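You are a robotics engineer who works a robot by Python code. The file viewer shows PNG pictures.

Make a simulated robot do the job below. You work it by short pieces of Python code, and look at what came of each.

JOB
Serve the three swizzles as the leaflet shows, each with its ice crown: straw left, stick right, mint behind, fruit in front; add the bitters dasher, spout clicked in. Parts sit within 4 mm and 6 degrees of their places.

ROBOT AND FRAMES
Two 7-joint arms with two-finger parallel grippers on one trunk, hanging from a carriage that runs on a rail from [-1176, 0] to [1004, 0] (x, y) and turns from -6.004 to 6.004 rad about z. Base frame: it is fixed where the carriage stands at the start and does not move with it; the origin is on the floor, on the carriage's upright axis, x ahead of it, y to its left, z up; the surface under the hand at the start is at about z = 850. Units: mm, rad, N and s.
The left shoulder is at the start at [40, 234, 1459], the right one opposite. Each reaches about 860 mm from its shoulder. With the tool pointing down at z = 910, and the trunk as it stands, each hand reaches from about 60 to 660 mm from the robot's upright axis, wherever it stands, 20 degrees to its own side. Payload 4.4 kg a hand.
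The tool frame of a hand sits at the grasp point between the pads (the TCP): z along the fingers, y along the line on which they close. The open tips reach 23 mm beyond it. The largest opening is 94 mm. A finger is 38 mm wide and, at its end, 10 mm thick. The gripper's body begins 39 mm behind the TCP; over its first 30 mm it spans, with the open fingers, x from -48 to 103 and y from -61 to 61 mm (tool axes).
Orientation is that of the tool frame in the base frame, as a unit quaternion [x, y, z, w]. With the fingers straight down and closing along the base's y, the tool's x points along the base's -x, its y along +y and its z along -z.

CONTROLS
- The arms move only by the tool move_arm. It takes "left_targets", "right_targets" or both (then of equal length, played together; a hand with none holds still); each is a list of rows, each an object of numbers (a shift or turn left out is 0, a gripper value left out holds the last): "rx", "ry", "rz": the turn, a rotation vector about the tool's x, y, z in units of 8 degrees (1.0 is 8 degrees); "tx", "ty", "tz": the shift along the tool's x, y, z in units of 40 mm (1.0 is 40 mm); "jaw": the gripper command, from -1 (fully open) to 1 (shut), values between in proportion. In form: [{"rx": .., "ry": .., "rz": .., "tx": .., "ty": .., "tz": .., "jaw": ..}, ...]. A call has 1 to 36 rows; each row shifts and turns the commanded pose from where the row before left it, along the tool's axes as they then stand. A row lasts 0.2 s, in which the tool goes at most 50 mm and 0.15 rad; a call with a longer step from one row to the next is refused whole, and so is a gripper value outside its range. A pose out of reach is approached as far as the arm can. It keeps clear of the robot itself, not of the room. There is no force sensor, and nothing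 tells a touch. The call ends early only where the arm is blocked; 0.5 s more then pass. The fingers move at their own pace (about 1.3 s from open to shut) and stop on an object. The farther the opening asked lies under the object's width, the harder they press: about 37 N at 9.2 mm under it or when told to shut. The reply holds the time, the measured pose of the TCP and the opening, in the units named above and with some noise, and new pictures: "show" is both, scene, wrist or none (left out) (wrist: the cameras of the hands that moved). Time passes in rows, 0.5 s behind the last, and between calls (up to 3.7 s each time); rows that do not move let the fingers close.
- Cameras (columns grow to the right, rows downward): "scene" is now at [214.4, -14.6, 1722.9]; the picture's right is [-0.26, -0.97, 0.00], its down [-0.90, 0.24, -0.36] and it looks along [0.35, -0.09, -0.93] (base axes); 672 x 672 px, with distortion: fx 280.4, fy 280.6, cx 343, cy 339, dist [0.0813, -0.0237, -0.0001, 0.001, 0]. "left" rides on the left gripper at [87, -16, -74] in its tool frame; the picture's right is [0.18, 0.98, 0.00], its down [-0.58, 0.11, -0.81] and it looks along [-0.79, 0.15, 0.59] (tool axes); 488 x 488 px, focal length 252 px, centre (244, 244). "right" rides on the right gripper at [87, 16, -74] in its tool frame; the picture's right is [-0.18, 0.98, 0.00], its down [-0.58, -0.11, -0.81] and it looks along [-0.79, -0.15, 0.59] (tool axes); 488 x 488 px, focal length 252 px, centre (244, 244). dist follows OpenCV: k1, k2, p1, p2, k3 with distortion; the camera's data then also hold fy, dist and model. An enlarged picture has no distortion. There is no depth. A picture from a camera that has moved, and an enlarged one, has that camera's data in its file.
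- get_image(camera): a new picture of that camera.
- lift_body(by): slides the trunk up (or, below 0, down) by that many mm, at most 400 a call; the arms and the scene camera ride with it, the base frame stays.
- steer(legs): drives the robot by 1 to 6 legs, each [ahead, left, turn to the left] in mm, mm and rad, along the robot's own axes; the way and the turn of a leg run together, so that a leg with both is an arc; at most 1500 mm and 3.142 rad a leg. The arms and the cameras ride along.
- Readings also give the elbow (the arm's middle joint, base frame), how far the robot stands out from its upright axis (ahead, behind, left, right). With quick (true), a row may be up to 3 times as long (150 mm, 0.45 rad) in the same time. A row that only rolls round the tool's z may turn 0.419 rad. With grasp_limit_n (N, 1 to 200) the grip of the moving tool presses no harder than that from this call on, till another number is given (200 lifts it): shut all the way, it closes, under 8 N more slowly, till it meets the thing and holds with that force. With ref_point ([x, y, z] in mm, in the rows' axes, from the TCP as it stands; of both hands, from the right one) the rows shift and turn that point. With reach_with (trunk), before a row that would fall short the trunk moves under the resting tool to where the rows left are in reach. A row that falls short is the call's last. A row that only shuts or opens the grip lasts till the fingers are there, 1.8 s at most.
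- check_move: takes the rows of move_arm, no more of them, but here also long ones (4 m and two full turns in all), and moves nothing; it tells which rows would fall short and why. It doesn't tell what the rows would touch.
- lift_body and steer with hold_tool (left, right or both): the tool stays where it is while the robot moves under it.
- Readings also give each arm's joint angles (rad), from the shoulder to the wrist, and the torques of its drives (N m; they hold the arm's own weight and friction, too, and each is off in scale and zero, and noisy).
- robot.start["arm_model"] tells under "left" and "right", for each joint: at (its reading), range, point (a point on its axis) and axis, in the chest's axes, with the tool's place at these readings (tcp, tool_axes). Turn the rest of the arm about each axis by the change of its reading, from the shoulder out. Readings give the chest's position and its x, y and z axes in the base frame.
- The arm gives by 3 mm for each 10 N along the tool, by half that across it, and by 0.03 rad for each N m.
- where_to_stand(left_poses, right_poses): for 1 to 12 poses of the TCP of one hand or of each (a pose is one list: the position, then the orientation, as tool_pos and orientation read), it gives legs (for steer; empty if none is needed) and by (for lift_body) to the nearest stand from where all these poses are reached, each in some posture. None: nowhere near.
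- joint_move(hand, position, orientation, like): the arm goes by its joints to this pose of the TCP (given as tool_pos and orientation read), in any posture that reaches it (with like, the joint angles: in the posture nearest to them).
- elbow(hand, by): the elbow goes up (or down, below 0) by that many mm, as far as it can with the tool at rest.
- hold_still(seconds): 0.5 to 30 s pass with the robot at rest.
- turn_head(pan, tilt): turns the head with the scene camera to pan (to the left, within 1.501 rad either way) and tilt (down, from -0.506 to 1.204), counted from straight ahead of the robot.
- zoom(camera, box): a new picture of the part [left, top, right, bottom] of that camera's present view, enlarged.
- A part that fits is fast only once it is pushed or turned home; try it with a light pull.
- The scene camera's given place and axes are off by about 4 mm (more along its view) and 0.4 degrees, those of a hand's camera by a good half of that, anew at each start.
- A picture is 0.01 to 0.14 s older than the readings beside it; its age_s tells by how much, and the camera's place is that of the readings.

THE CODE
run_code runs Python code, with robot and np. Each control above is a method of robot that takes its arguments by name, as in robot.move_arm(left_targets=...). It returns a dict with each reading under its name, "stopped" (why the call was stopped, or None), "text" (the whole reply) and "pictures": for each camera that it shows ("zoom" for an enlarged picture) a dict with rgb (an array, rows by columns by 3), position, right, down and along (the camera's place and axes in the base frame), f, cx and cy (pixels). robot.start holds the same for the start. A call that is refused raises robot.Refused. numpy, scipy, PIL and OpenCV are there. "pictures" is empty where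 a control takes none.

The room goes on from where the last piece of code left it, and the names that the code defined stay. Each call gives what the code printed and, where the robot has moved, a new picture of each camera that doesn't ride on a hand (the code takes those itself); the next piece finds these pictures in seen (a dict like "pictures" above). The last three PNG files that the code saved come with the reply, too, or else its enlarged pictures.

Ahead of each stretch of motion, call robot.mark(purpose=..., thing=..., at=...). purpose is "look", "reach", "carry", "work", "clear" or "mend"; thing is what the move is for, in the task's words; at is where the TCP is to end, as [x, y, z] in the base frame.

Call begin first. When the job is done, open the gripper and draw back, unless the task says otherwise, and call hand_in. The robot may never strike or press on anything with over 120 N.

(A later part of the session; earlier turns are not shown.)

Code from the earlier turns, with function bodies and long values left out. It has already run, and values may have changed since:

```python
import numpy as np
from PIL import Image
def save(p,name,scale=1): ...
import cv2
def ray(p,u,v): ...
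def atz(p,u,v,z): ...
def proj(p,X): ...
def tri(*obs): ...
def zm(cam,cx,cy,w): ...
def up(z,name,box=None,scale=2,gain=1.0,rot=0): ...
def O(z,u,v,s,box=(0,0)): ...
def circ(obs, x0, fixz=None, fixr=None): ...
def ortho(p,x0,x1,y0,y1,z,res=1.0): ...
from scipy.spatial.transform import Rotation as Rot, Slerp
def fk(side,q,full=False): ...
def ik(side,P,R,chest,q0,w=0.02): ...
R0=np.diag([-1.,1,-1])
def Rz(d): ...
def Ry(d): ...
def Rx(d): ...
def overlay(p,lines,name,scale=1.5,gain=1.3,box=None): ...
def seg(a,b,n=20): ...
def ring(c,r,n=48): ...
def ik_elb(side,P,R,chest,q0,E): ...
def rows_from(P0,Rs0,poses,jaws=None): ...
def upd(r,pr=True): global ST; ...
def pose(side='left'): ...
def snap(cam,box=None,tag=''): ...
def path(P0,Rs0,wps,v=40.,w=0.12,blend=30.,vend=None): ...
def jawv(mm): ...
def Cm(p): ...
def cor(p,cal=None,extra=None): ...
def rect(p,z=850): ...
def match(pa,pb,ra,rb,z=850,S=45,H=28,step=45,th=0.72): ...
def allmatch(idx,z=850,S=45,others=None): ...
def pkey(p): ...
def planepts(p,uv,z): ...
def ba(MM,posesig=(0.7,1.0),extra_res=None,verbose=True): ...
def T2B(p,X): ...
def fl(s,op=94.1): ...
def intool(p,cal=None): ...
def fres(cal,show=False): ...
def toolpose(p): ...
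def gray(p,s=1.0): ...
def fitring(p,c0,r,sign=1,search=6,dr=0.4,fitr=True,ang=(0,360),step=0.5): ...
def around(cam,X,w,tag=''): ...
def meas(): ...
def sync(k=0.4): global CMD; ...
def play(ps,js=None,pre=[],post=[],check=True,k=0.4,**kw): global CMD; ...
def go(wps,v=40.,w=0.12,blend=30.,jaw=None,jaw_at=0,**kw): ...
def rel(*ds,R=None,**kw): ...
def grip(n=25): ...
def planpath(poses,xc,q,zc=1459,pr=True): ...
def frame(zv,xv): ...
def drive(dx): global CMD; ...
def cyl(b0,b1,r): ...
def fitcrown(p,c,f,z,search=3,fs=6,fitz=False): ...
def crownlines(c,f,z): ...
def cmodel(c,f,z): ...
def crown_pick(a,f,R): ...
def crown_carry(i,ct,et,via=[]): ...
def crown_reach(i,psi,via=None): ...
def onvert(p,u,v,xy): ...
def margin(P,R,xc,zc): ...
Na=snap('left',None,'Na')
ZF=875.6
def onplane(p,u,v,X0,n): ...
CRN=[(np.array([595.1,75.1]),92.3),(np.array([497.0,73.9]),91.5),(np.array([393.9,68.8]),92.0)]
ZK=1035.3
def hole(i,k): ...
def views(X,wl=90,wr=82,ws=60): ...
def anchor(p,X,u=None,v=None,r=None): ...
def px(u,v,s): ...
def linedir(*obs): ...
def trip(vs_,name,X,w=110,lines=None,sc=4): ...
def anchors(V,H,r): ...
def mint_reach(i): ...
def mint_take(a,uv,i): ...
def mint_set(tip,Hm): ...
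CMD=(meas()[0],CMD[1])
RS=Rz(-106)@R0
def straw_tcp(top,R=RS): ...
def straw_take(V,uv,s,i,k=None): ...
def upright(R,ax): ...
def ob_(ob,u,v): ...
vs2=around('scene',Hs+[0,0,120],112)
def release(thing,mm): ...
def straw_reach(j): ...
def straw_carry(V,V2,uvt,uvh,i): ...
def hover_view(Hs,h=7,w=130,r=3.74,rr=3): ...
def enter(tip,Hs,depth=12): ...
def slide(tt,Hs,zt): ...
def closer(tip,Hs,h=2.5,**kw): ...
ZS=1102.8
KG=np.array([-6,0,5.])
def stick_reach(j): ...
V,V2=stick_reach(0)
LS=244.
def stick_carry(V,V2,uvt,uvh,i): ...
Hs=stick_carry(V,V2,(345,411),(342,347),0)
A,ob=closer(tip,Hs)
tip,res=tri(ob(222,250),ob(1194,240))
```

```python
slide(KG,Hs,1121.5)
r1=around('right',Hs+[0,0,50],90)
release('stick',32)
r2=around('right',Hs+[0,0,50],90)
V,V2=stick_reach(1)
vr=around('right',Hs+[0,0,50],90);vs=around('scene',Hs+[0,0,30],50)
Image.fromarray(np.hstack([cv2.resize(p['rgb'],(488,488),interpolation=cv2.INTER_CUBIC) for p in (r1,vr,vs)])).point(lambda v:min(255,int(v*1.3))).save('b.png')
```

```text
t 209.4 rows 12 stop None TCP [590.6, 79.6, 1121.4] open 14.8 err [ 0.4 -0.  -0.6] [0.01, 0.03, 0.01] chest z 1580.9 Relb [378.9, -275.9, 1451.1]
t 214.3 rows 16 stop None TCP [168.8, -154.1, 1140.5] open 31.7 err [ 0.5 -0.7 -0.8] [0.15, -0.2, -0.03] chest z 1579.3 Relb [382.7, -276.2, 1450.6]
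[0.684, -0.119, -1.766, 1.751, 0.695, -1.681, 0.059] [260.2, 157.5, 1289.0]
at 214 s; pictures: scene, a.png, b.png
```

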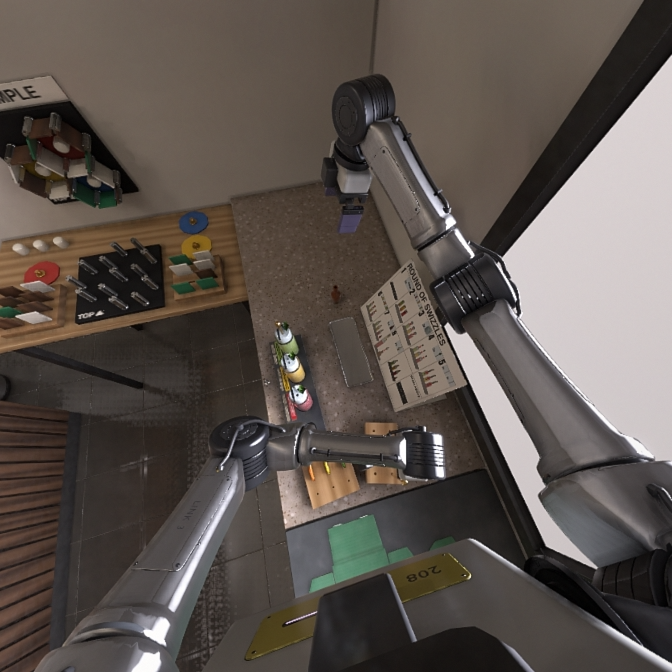

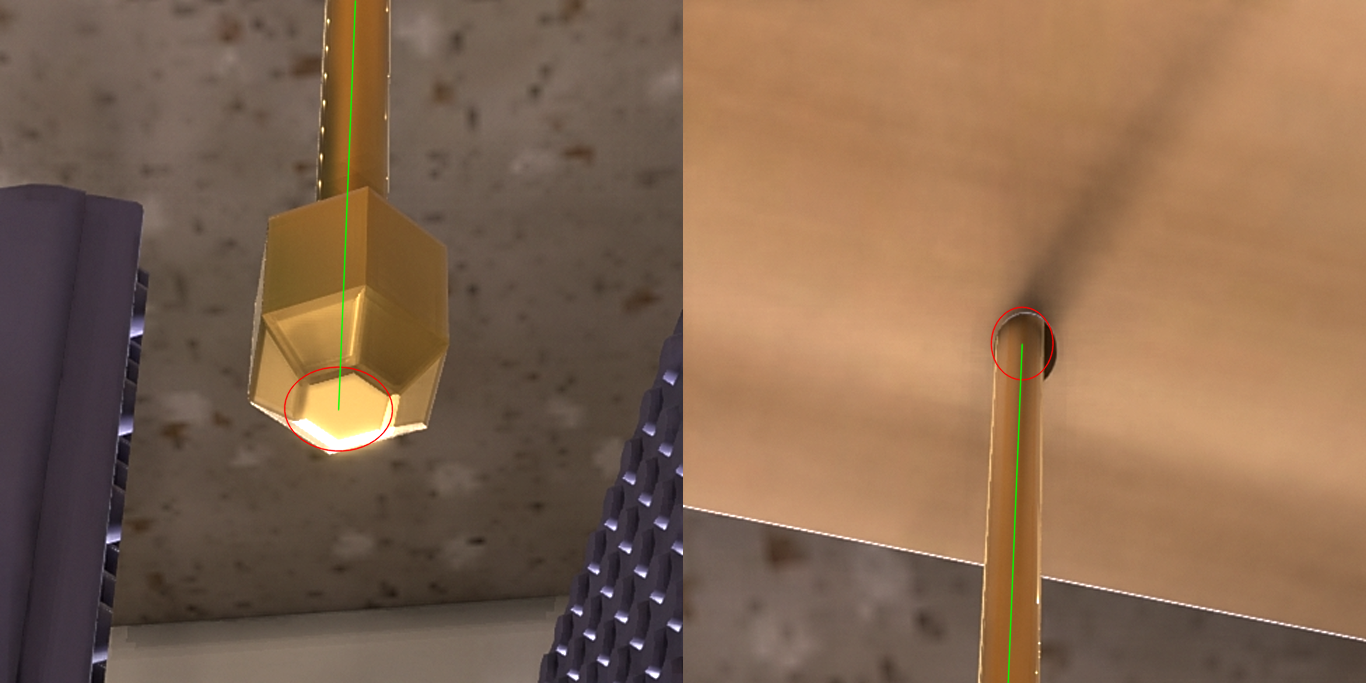

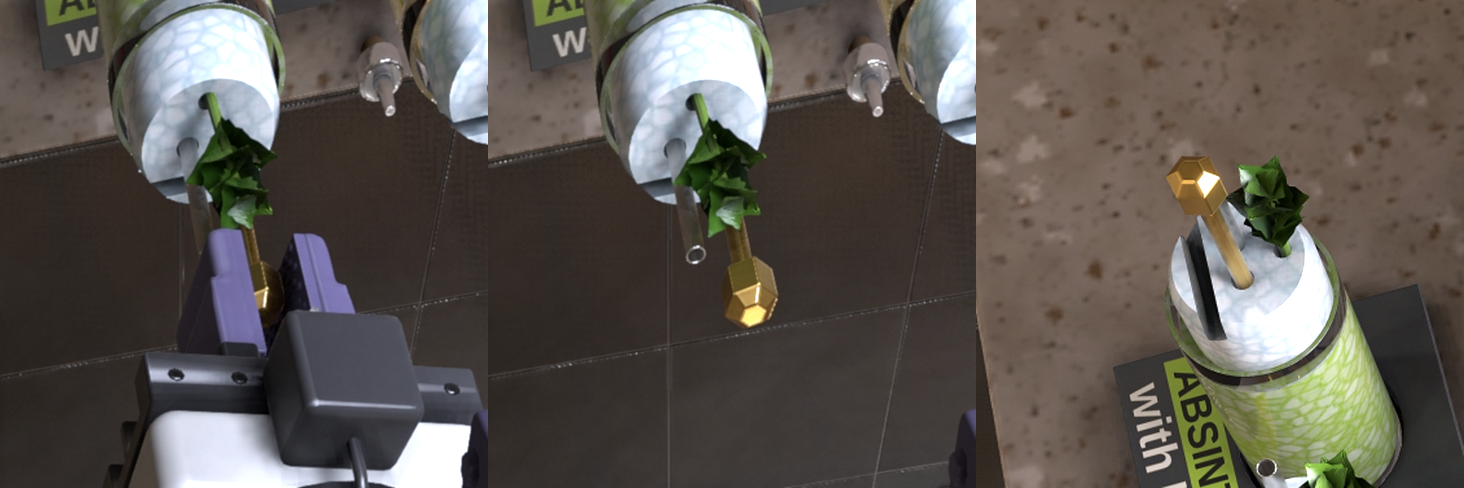

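```python
LS=242.
Hs=stick_carry(V,V2,(346,410),(342,348),1);A,ob=hover_view(Hs,h=9,w=180,rr=3)
```

```text
top [ 167.5 -159.7 1102.2] d [  3.3  -1.1 -32.3]
t 215.6 rows 5 stop None TCP [173.8, -154.9, 1107.4] open 31.7 err [ 1.8  0.  -0.8] [0.14, -0.11, 0.02] chest z 1579.3 Relb [383.2, -275.1, 1453.4]
grip: opening 14.9
axis in tool [  10.1    0.  -999.9]
t 221.3 rows 18 stop None TCP [492.2, 78.4, 1289.9] open 14.9 err [-0.5 -0.5 -0.9] [0.06, -0.08, 0.02] chest z 1579.7 Relb [383.2, -275.1, 1453.4]
weak hole fit right 0.39
at 221 s; pictures: scene, a.png
```

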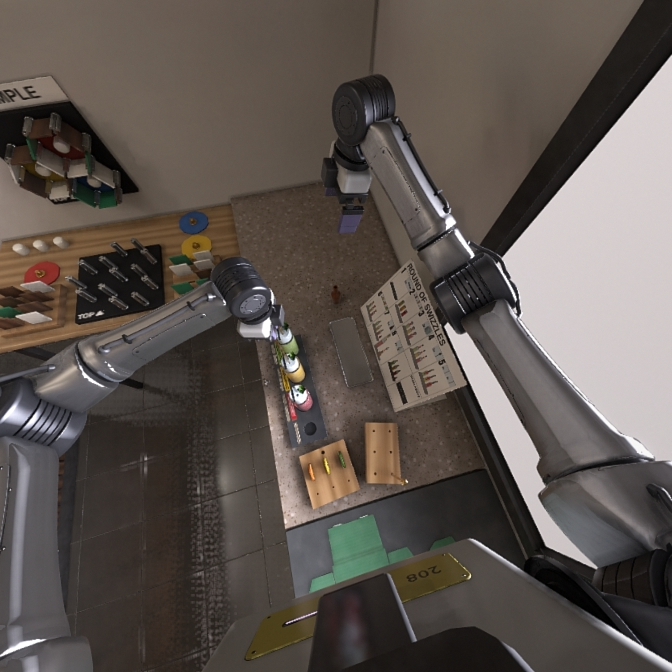

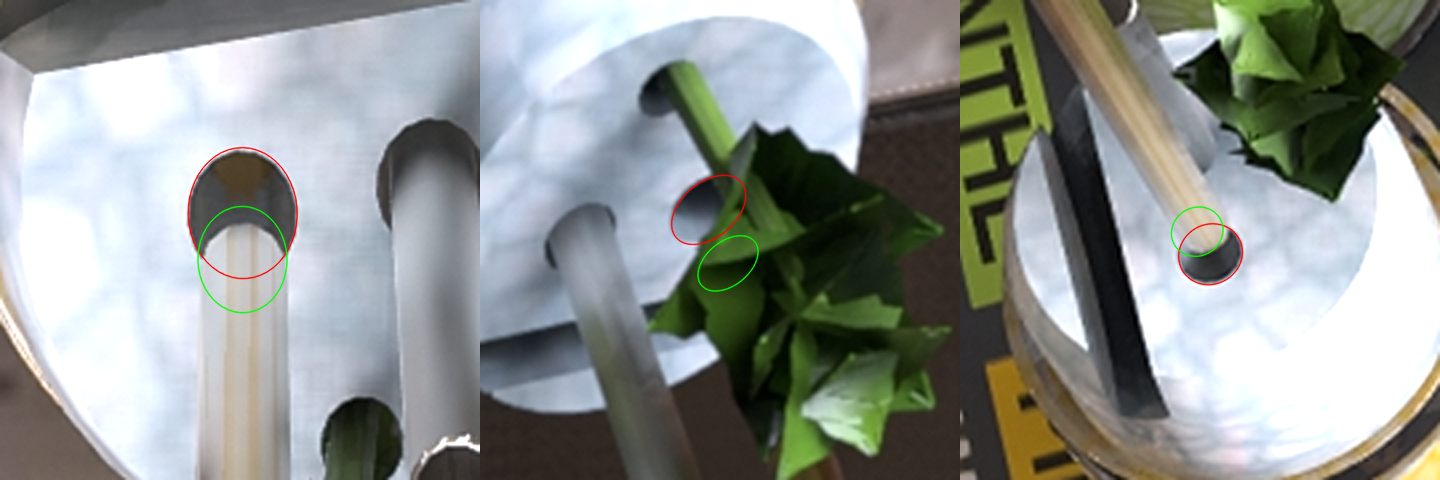

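```python
tip,res=tri(ob(244,274),ob(1202,227));print(res);A,ob=closer(tip,Hs)
```

```text
[0.1, 0.1]
tip [ 0.1 -0.7  9.5]
t 222.3 rows 3 stop None TCP [493.0, 80.7, 1283.8] open 14.9 err [0.7 1.  0.4] [0.04, 0.02, -0.1] chest z 1579.7 Relb [383.2, -275.1, 1453.4]
weak hole fit right 0.41
at 222 s; pictures: scene, a.png
```

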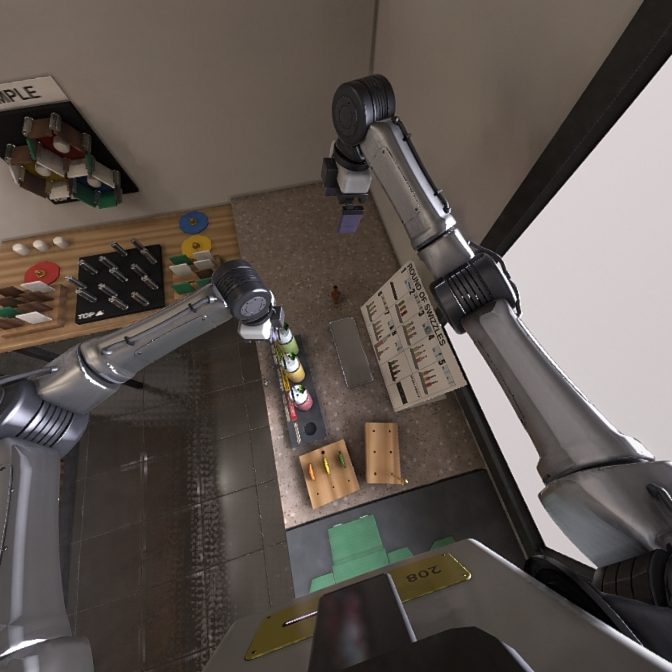

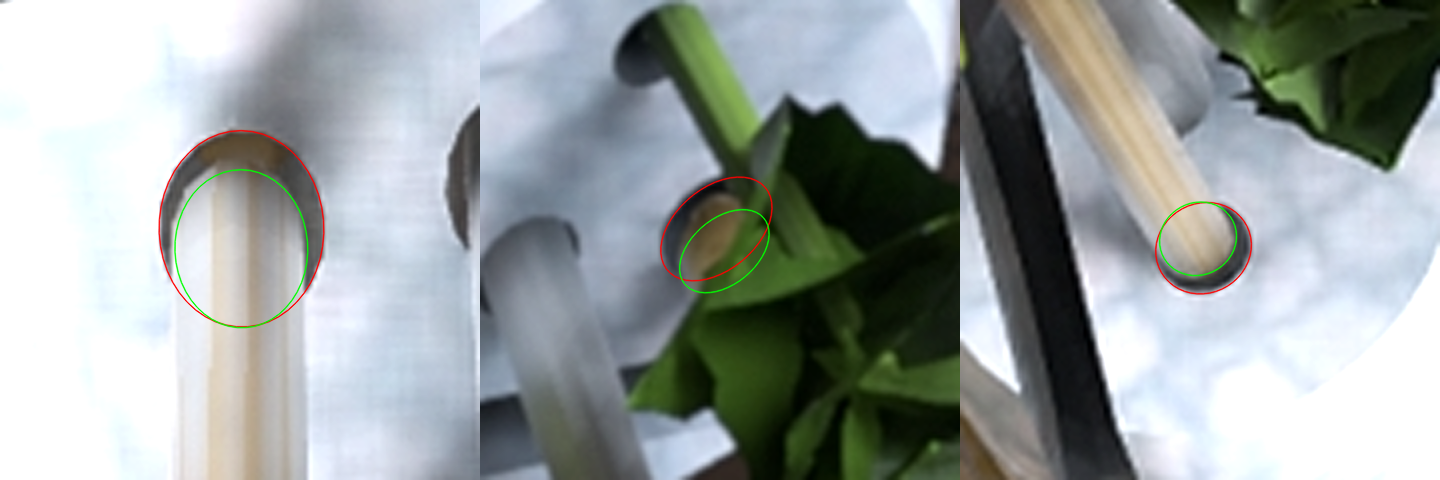

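```python
enter(Hs+[-0.1,0.15,2.5],Hs)
print('top rel hole',CMD[0]+CMD[1]@KG-Hs)
```

```text
tip [-0.1  0.2  2.5]
t 223.6 rows 5 stop None TCP [492.6, 81.5, 1269.2] open 14.9 err [ 0.1  1.  -0.1] [-0.06, -0.01, -0.03] chest z 1579.7 Relb [383.3, -276.9, 1451.6]
top rel hole [ -0.1   0.6 229.1]
at 224 s; pictures: scene, a.png
```

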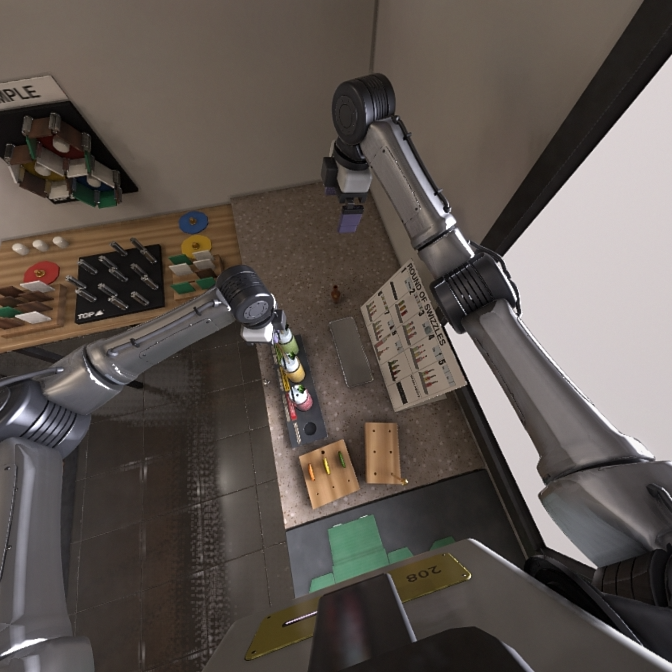

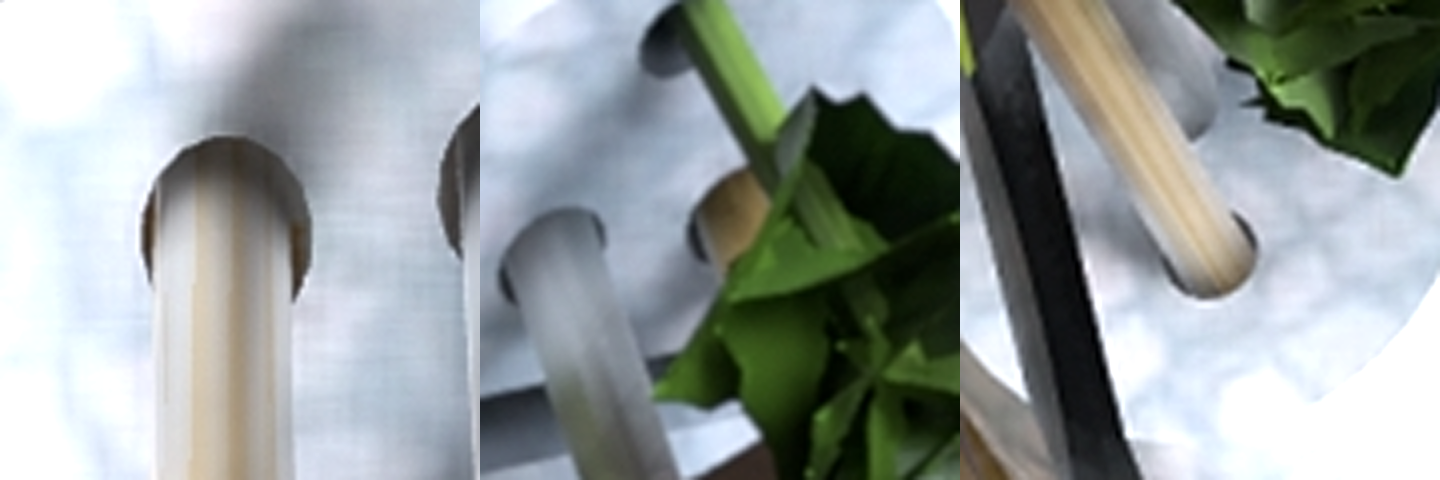

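```python
slide(KG,Hs,1121.5)
release('stick',32)
V,V2=stick_reach(2)
```

```text
t 226.3 rows 12 stop None TCP [492.0, 80.0, 1122.1] open 14.9 err [-0.5 -0.   0.9] [0.1, 0.01, -0.02] chest z 1579.8 Relb [383.3, -276.9, 1451.6]
t 230.6 rows 15 stop None TCP [111.1, -136.8, 1140.4] open 32.0 err [-0.4  1.1 -0.1] [-0.21, -0.07, -0.07] chest z 1579.8 Relb [383.3, -276.9, 1451.6]
[0.649, -0.119, -1.869, 1.862, 0.656, -1.712, 0.204] [247.4, 161.5, 1279.2]
at 231 s; pictures: scene, a.png
```

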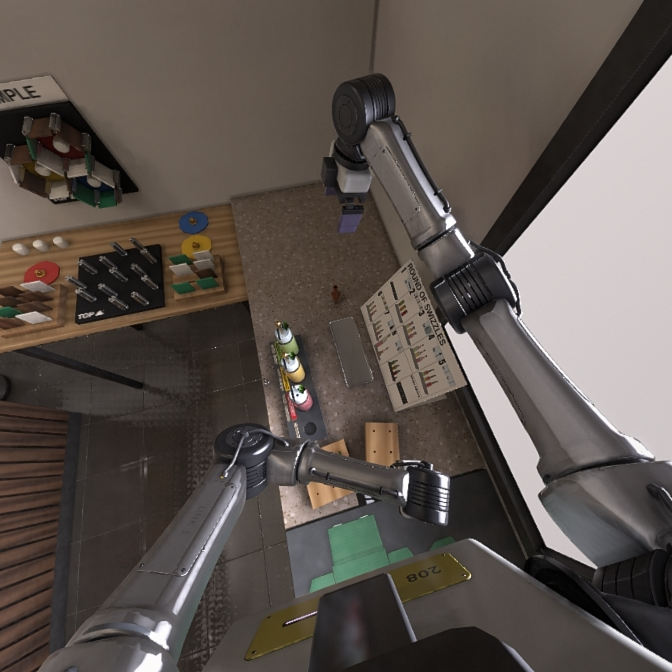

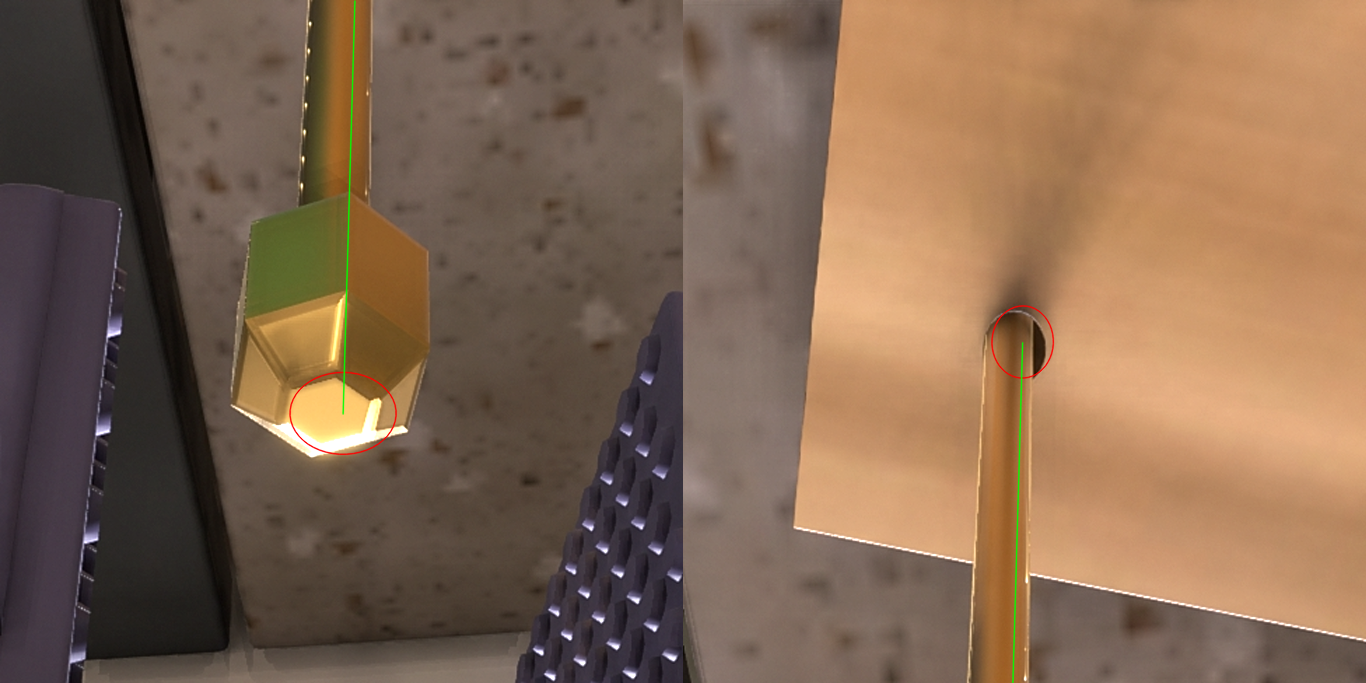

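```python
def stick_carry(V,V2,uvt,uvh,i,h=5):
    Vc=cor(V);Pa,Ra_=toolpose(V);dzn=(Pa[2]-CMD[0][2])*.6
    t0=atz(*O(Vc,*uvt,1.4),ZS+dzn);h0=atz(*O(cor(V2),*uvh,1.4),909.1+dzn)
    yv=Ra_[:,1];t1=t0+yv*((h0-t0)@yv);axw=(t1-h0)/np.linalg.norm(t1-h0)
    d=t1-CMD[1]@KG-Pa;print('top',t0,'d',d)
    rel((d[0],d[1],-8),d,v=14,blend=4);grip(18)
    P,R=CMD;Rm=meas()[1];ax=Rm.T@axw;ax[1]=0;print('axis in tool',ax*1000)
    tip_t=KG-ax*LS;Ru=upright(RS,ax);Hs=hole(i,'stick');Pt=Hs+[0,0.4,h]-Ru@tip_t
    robot.mark(purpose='carry',thing='stick',at=[Pt[0],Pt[1],1121])
    go([(P+[0,0,75],R),((max(P[0]+90,290),-85,1275),Ru),(Pt+[-25,-70,72],Ru),(Pt+[0,0,72],Ru),(Pt,Ru)],v=38,blend=25)
    return Hs
Hs=stick_carry(V,V2,(328,415),(332,346),2);A,ob=hover_view(Hs,h=5,w=120,rr=3)
```

```text
top [ 108.3 -143.  1102.9] d [  3.7  -2.6 -33. ]
t 231.8 rows 5 stop None TCP [114.1, -139.0, 1108.4] open 32.0 err [-0.3 -0.4  1.2] [-0.08, -0.04, 0.01] chest z 1579.8 Relb [383.3, -276.9, 1451.6]
grip: opening 14.9
axis in tool [    3.5     0.  -1000. ]
t 237.2 rows 17 stop None TCP [388.9, 74.9, 1286.7] open 14.9 err [ 0.3  0.6 -0.5] [-0.27, -0.07, -0.05] chest z 1579.7 Relb [383.3, -276.9, 1451.6]
at 237 s; pictures: scene, a.png
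```

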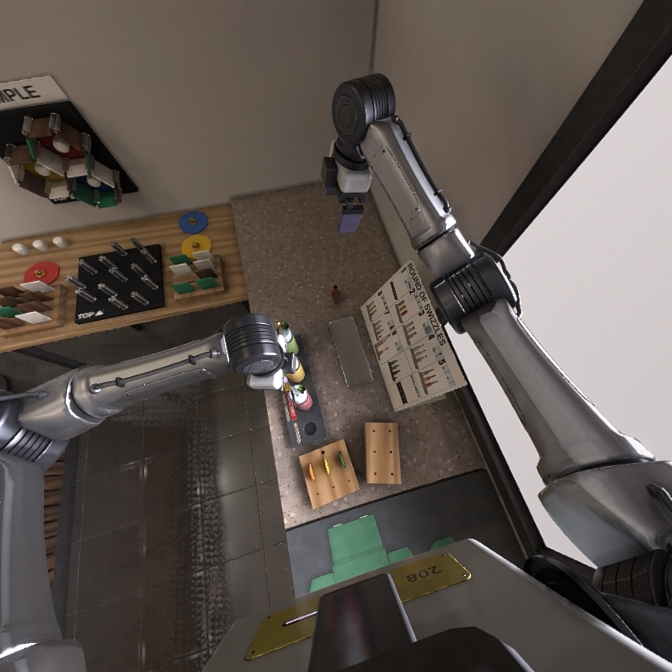

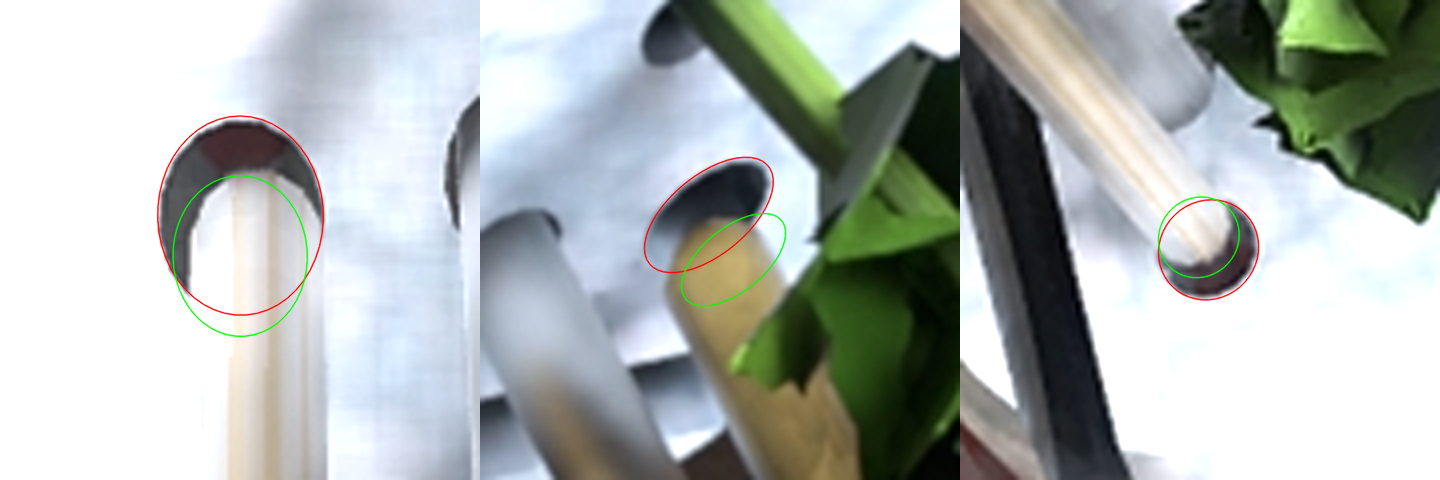

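```python
tip,res=tri(ob(257,250),ob(716,265),ob(1193,226));print(res);enter(tip,Hs)
print('top rel hole',CMD[0]+CMD[1]@KG-Hs)
```

```text
[0.1, 0.1, 0.0]
tip [0.9 0.2 4.9]
t 238.6 rows 5 stop None TCP [389.6, 74.7, 1269.0] open 14.9 err [ 0.8  1.  -0.8] [-0.23, -0.03, -0.01] chest z 1579.7 Relb [383.3, -276.9, 1451.6]
top rel hole [ -0.7   0.5 229.8]
at 239 s; pictures: scene, a.png
```

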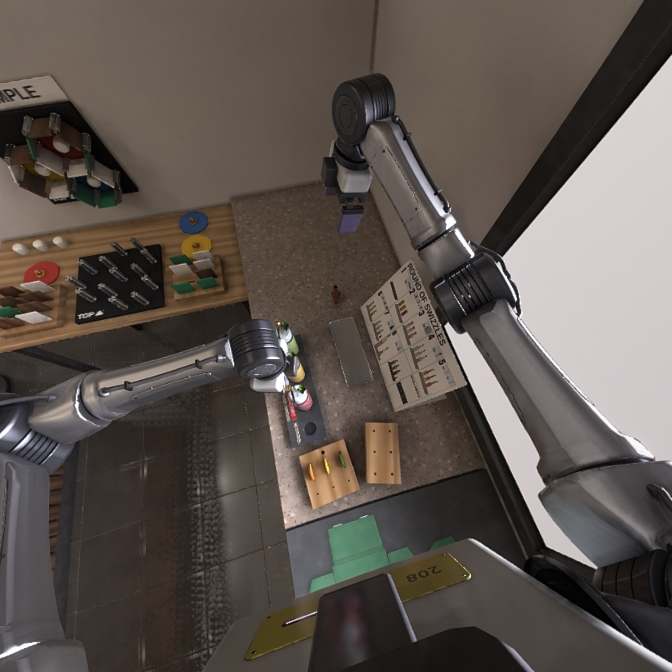

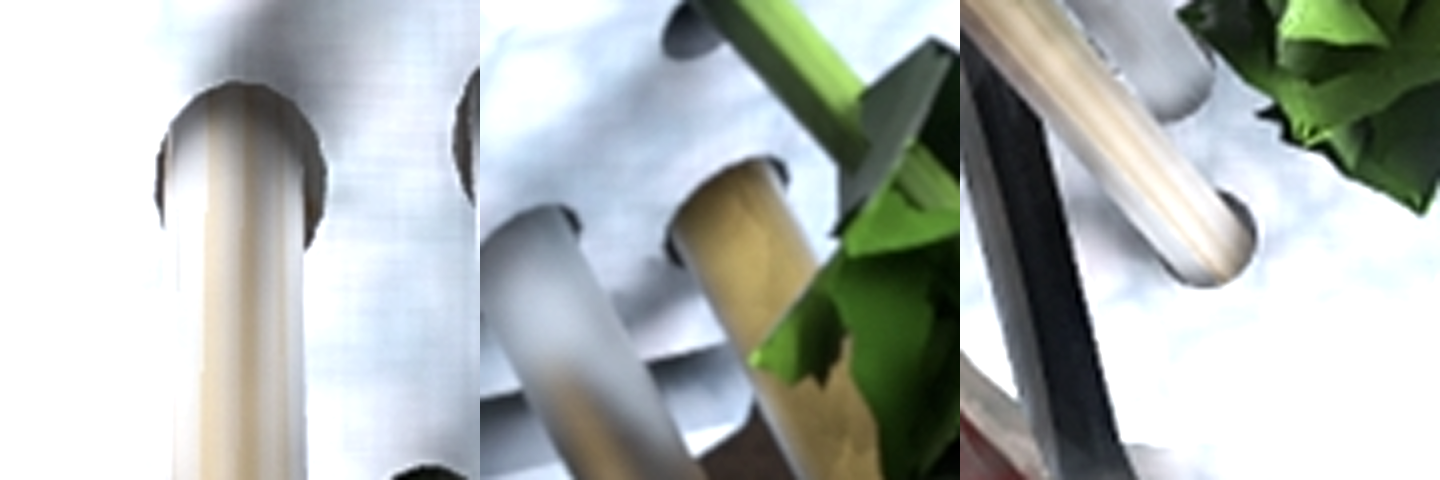

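```python
slide(KG,Hs,1121.5)
release('stick',32)
sl3=around('left',hole(2,'slot'),110);up(sl3,'a.png',scale=2,gain=1.0)
Sx=cor(dict(robot.get_image(camera='scene')['pictures']['scene'],cam='scene'))
z=zm('scene',400,368,30);up(z,'b.png',scale=1.3,gain=1.8,rot=62)
Fs=around('scene',(188,38,890),70);up(Fs,'c.png',scale=1.5)
```

```text
t 241.2 rows 12 stop None TCP [390.4, 74.9, 1121.9] open 14.9 err [0.9 0.9 0.8] [-0.22, 0.04, -0.01] chest z 1580.9 Relb [381.9, -275.1, 1452.9]
at 242 s; pictures: scene, a.png, b.png, c.png
```

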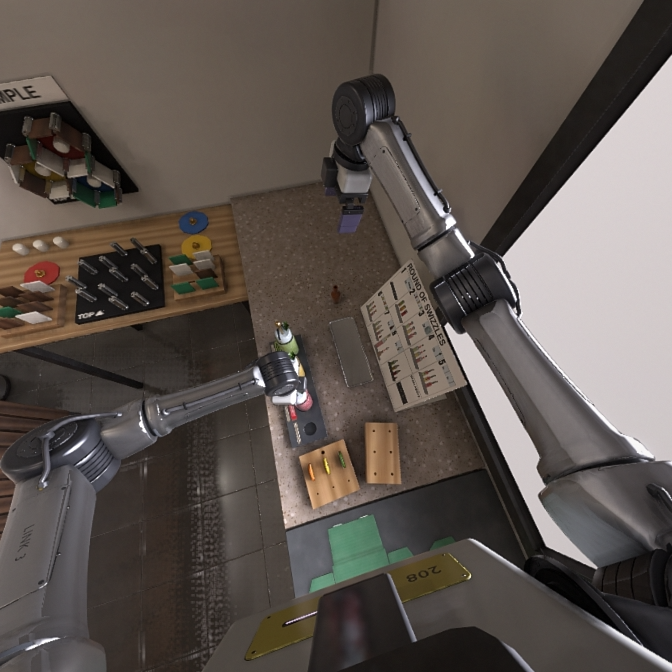

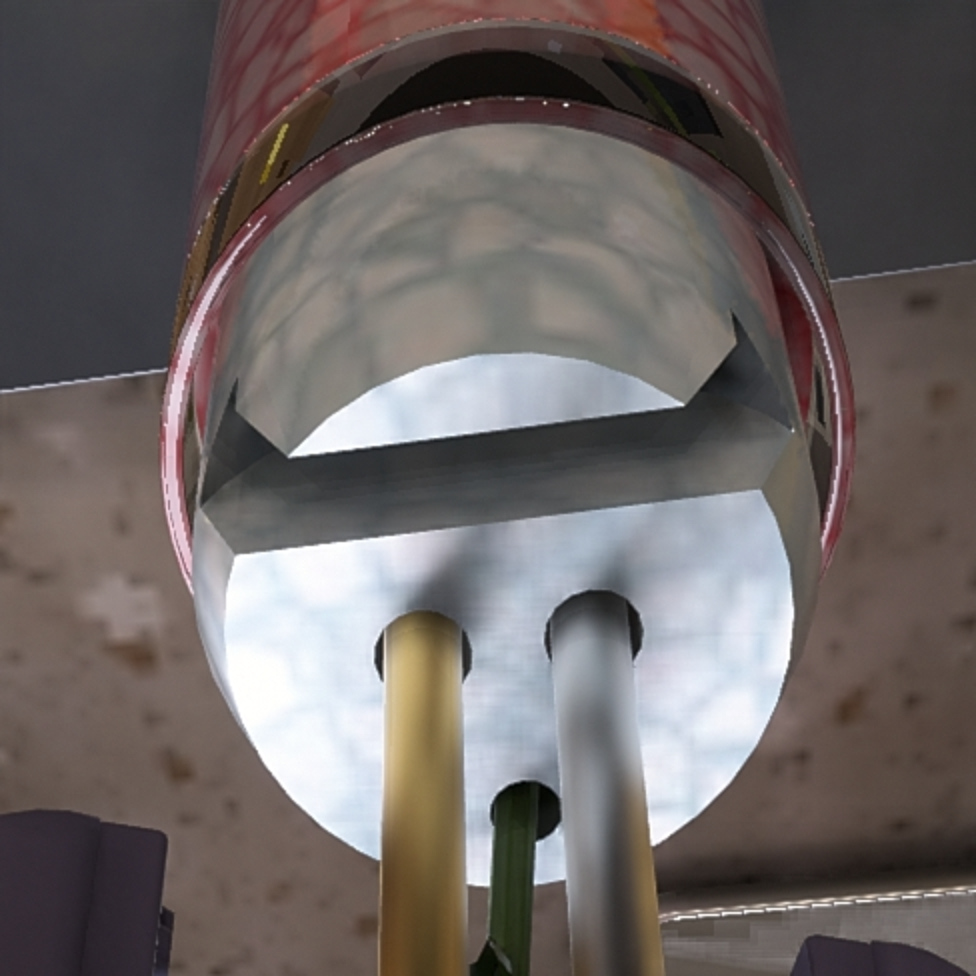

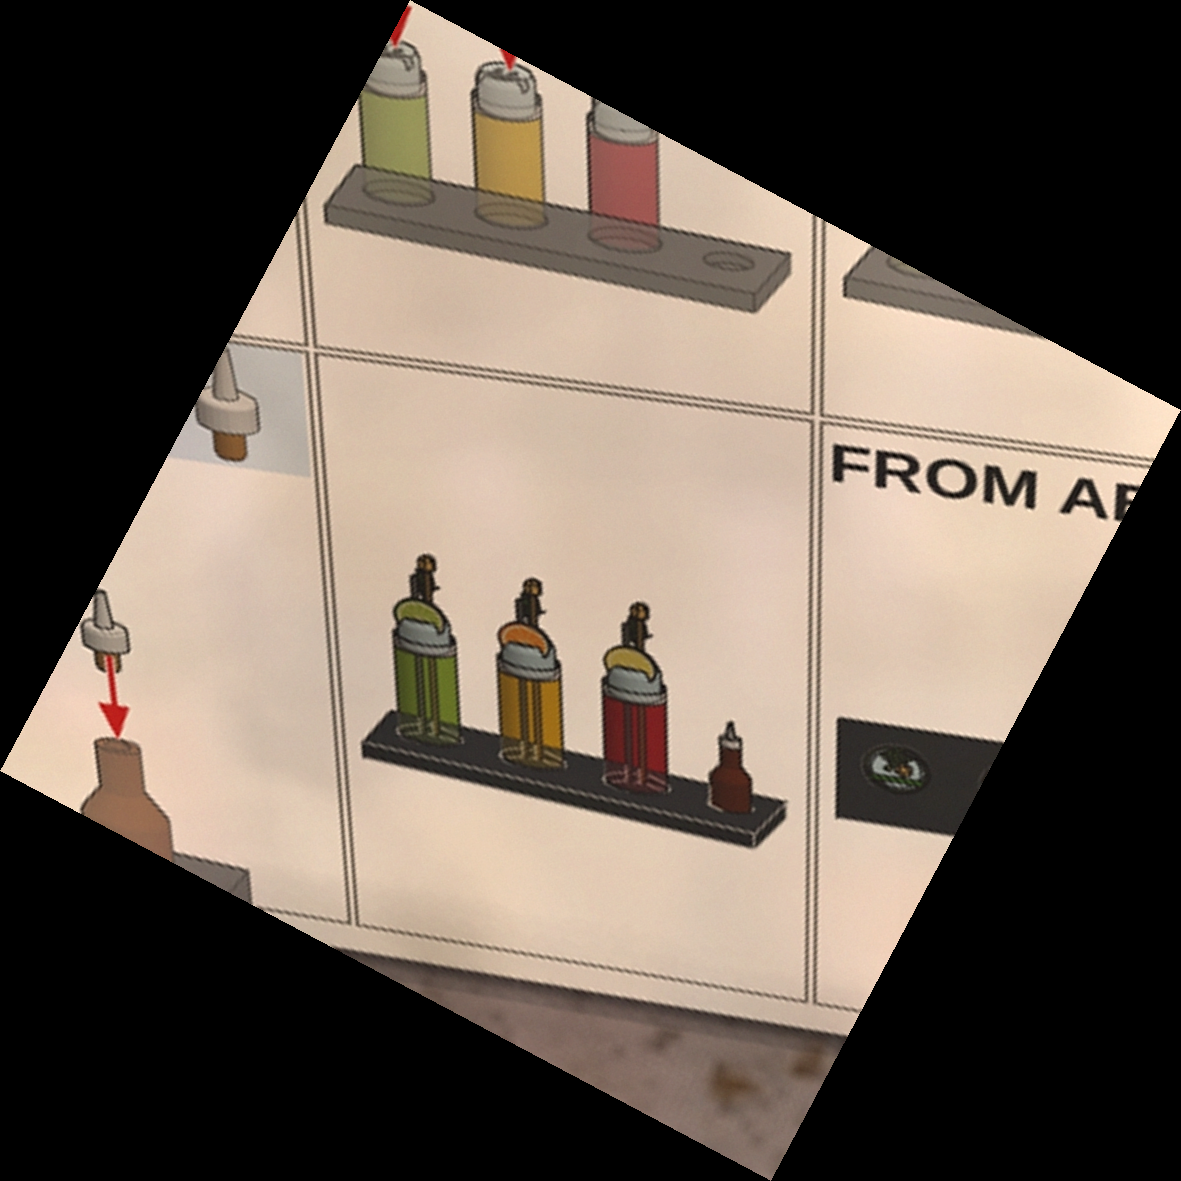

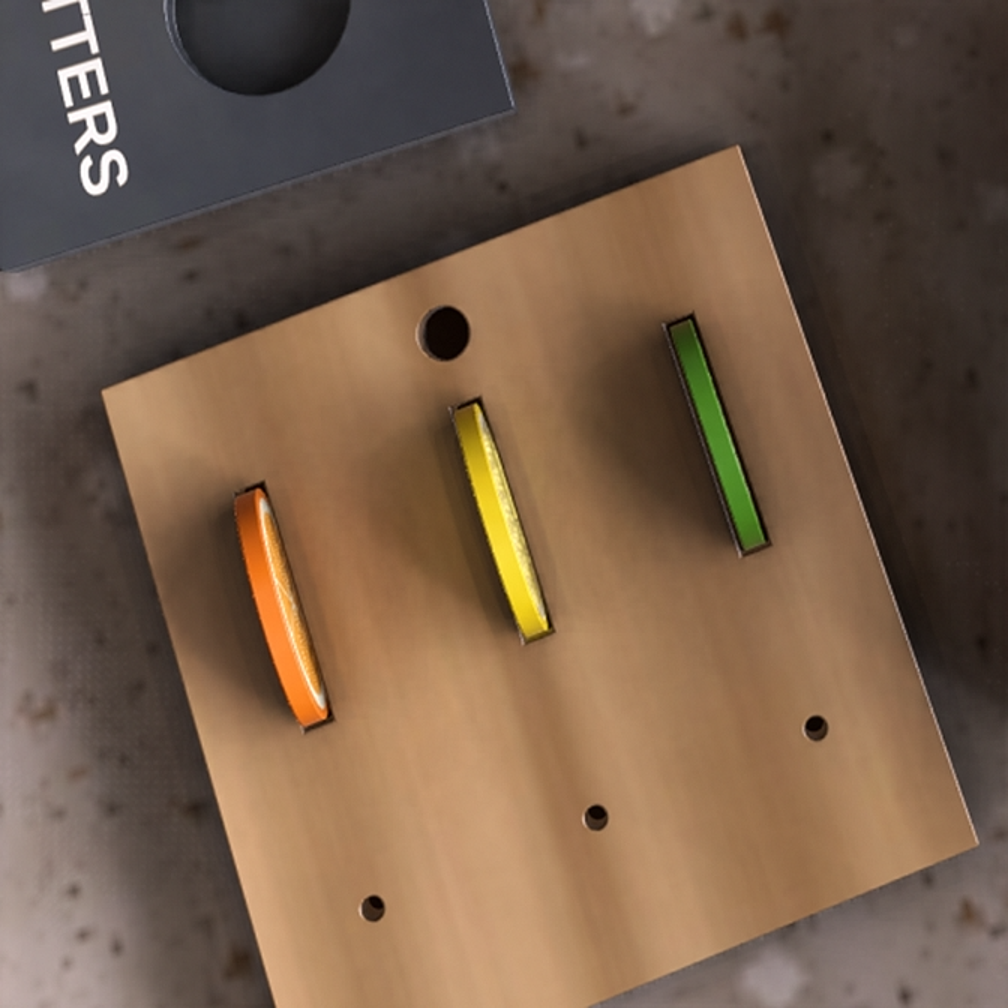

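```python
it=intool(Na)
print('rail lower edge',[atz(*O(it,*q_,2),-39) for q_ in [(160,531),(500,558),(812,588)]])
X=atz(*O(it,500,558,2),-39)
print('rail upper edge',onplane(*O(it,480,712,2),X,np.array([1.,0,0])))
s3=anchor(sl3,hole(2,'mint'),*px(525,812,2));m=cmodel(*CRN[2],ZK)
for n,q_ in dict(rearL=(234,554),rearR=(762,489),frontL=(289,457),frontR=(685,405)).items():
    X=atz(*O(s3,*q_,2),ZK)-m['c'];print(n,round(X@m['l'],2),round(X@m['e'],2))
for n,q_,off_ in [('floorL',(237,379),16.75),('floorR',(734,311),16.75),('taperL',(236,403),16.75)]:
    X=onplane(*O(s3,*q_,2),m['c']+off_*m['e'],m['e'])-m['c'];print(n,X@m['l'],X[2])
fs=cor(Fs);WH={}
for n,qs in dict(orange=[(234,492),(264,481),(304,733),(335,721)],lemon=[(450,409),(481,397),(523,645),(555,632)],lime=[(663,324),(695,312),(740,559),(772,546)]).items():
    X=np.array([atz(*O(fs,*q_,1.5),ZF+.5) for q_ in qs]);WH[n]=X.mean(0);print(n,X.mean(0),np.linalg.norm(X[0]-X[2]),np.linalg.norm(X[0]-X[1]),np.degrees(np.arctan2(*(X[0]+X[1]-X[2]-X[3])[1::-1])))
print('thick',np.linalg.norm(atz(*O(fs,705,440,1.5),904)-atz(*O(fs,730,432,1.5),904)))
# side view of the hand from earlier (scene camera, hand at the straw)
Pv,Rv=np.array(vs2['st']['left_tool_pos']),Rot.from_quat(vs2['st']['left_orientation']).as_matrix()
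def box(x0,x1,y,z0,z1): return Pv+np.array([[x0,y,z0],[x1,y,z0],[x1,y,z1],[x0,y,z1],[x0,y,z0]],float)@Rv.T
overlay(cor(vs2),[box(-22,22,-52,-39,-52),box(-32,32,-52,-52,-100),box(-19,19,-12,23,-39)],'a.png',scale=2.4,gain=1.2,box=(0,0,900,700))
```

```text
rail lower edge [array([ 25.5, -47.6, -39. ]), array([ 26.3,  -2.9, -39. ]), array([ 25.6,  47.3, -39. ])]
rail upper edge [ 26.3  -5.6 -59.5]
rearL -19.29 10.22
rearR 19.71 9.96
frontL -13.92 16.78
frontR 14.41 16.71
floorL -18.371414295666987 -12.923721096101985
floorR 18.91335881889517 -12.82488890129207
taperL -18.26128736599479 -9.19101981843437
orange [180.6  89.  876.1] 50.40512478475197 6.832588642577926 4.72908718122706
lemon [184.7  39.3 876.1] 50.05520001629782 7.201334016288426 4.66576299486967
lime [188.9 -10.6 876.1] 50.5407920819308 7.517535459124874 4.4516006035911575
thick 5.56692705741493
at 242 s; pictures: a.png
```

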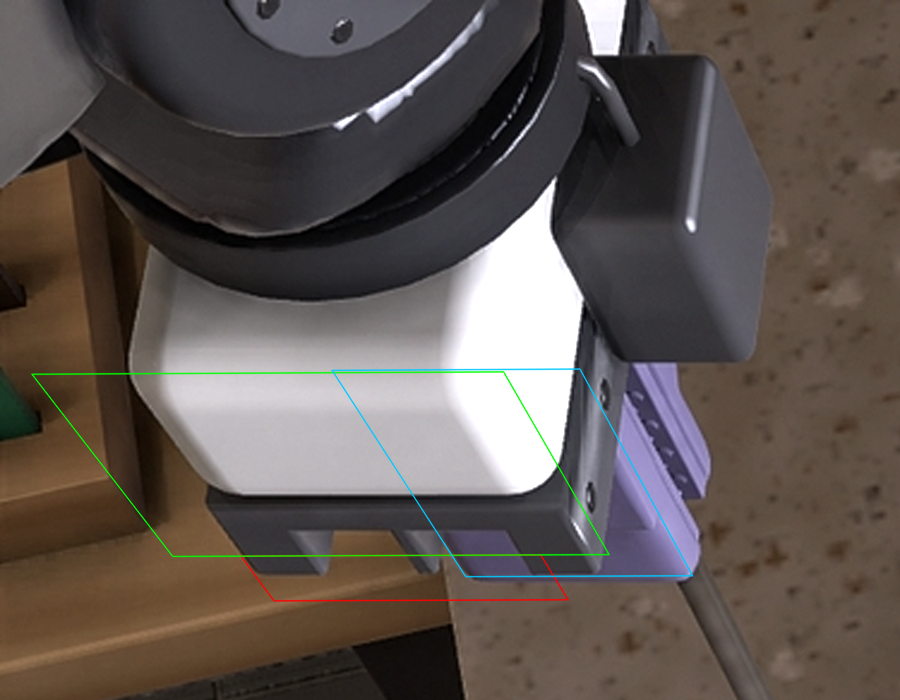

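```python
WYAW=4.65;RW=Rz(WYAW)@R0;ew=Rz(WYAW)@np.array([1.,0,0]);ZW=880.6
def wheel_tcp(c): return np.array([c[0],c[1],ZW+8+23])+32*ew
Pt=wheel_tcp(WH['lime']);P,R=CMD
robot.mark(purpose='reach',thing='lime wheel',at=Pt.tolist())
go([((P[0],P[1],1175),R),((260,20,1170),Rz(-50)@R0),(Pt+[-70,0,120+36],RW)],v=38,w=0.125,blend=30,jaw=20,jaw_at=5)
vr=around('right',(496,70,1080),220);vs=around('scene',(496,70,1070),100)
up(vr,'a.png',scale=2.2,gain=1.3);up(vs,'b.png',scale=1.6,gain=1.2)
```

```text
t 246.2 rows 19 stop None TCP [151.1, -7.0, 1067.4] open 20.3 err [0.5 1.  0.3] [0.22, -0.04, 0.13] chest z 1581.1 Relb [381.3, -277.3, 1452.1]
at 246 s; pictures: scene, a.png, b.png
```

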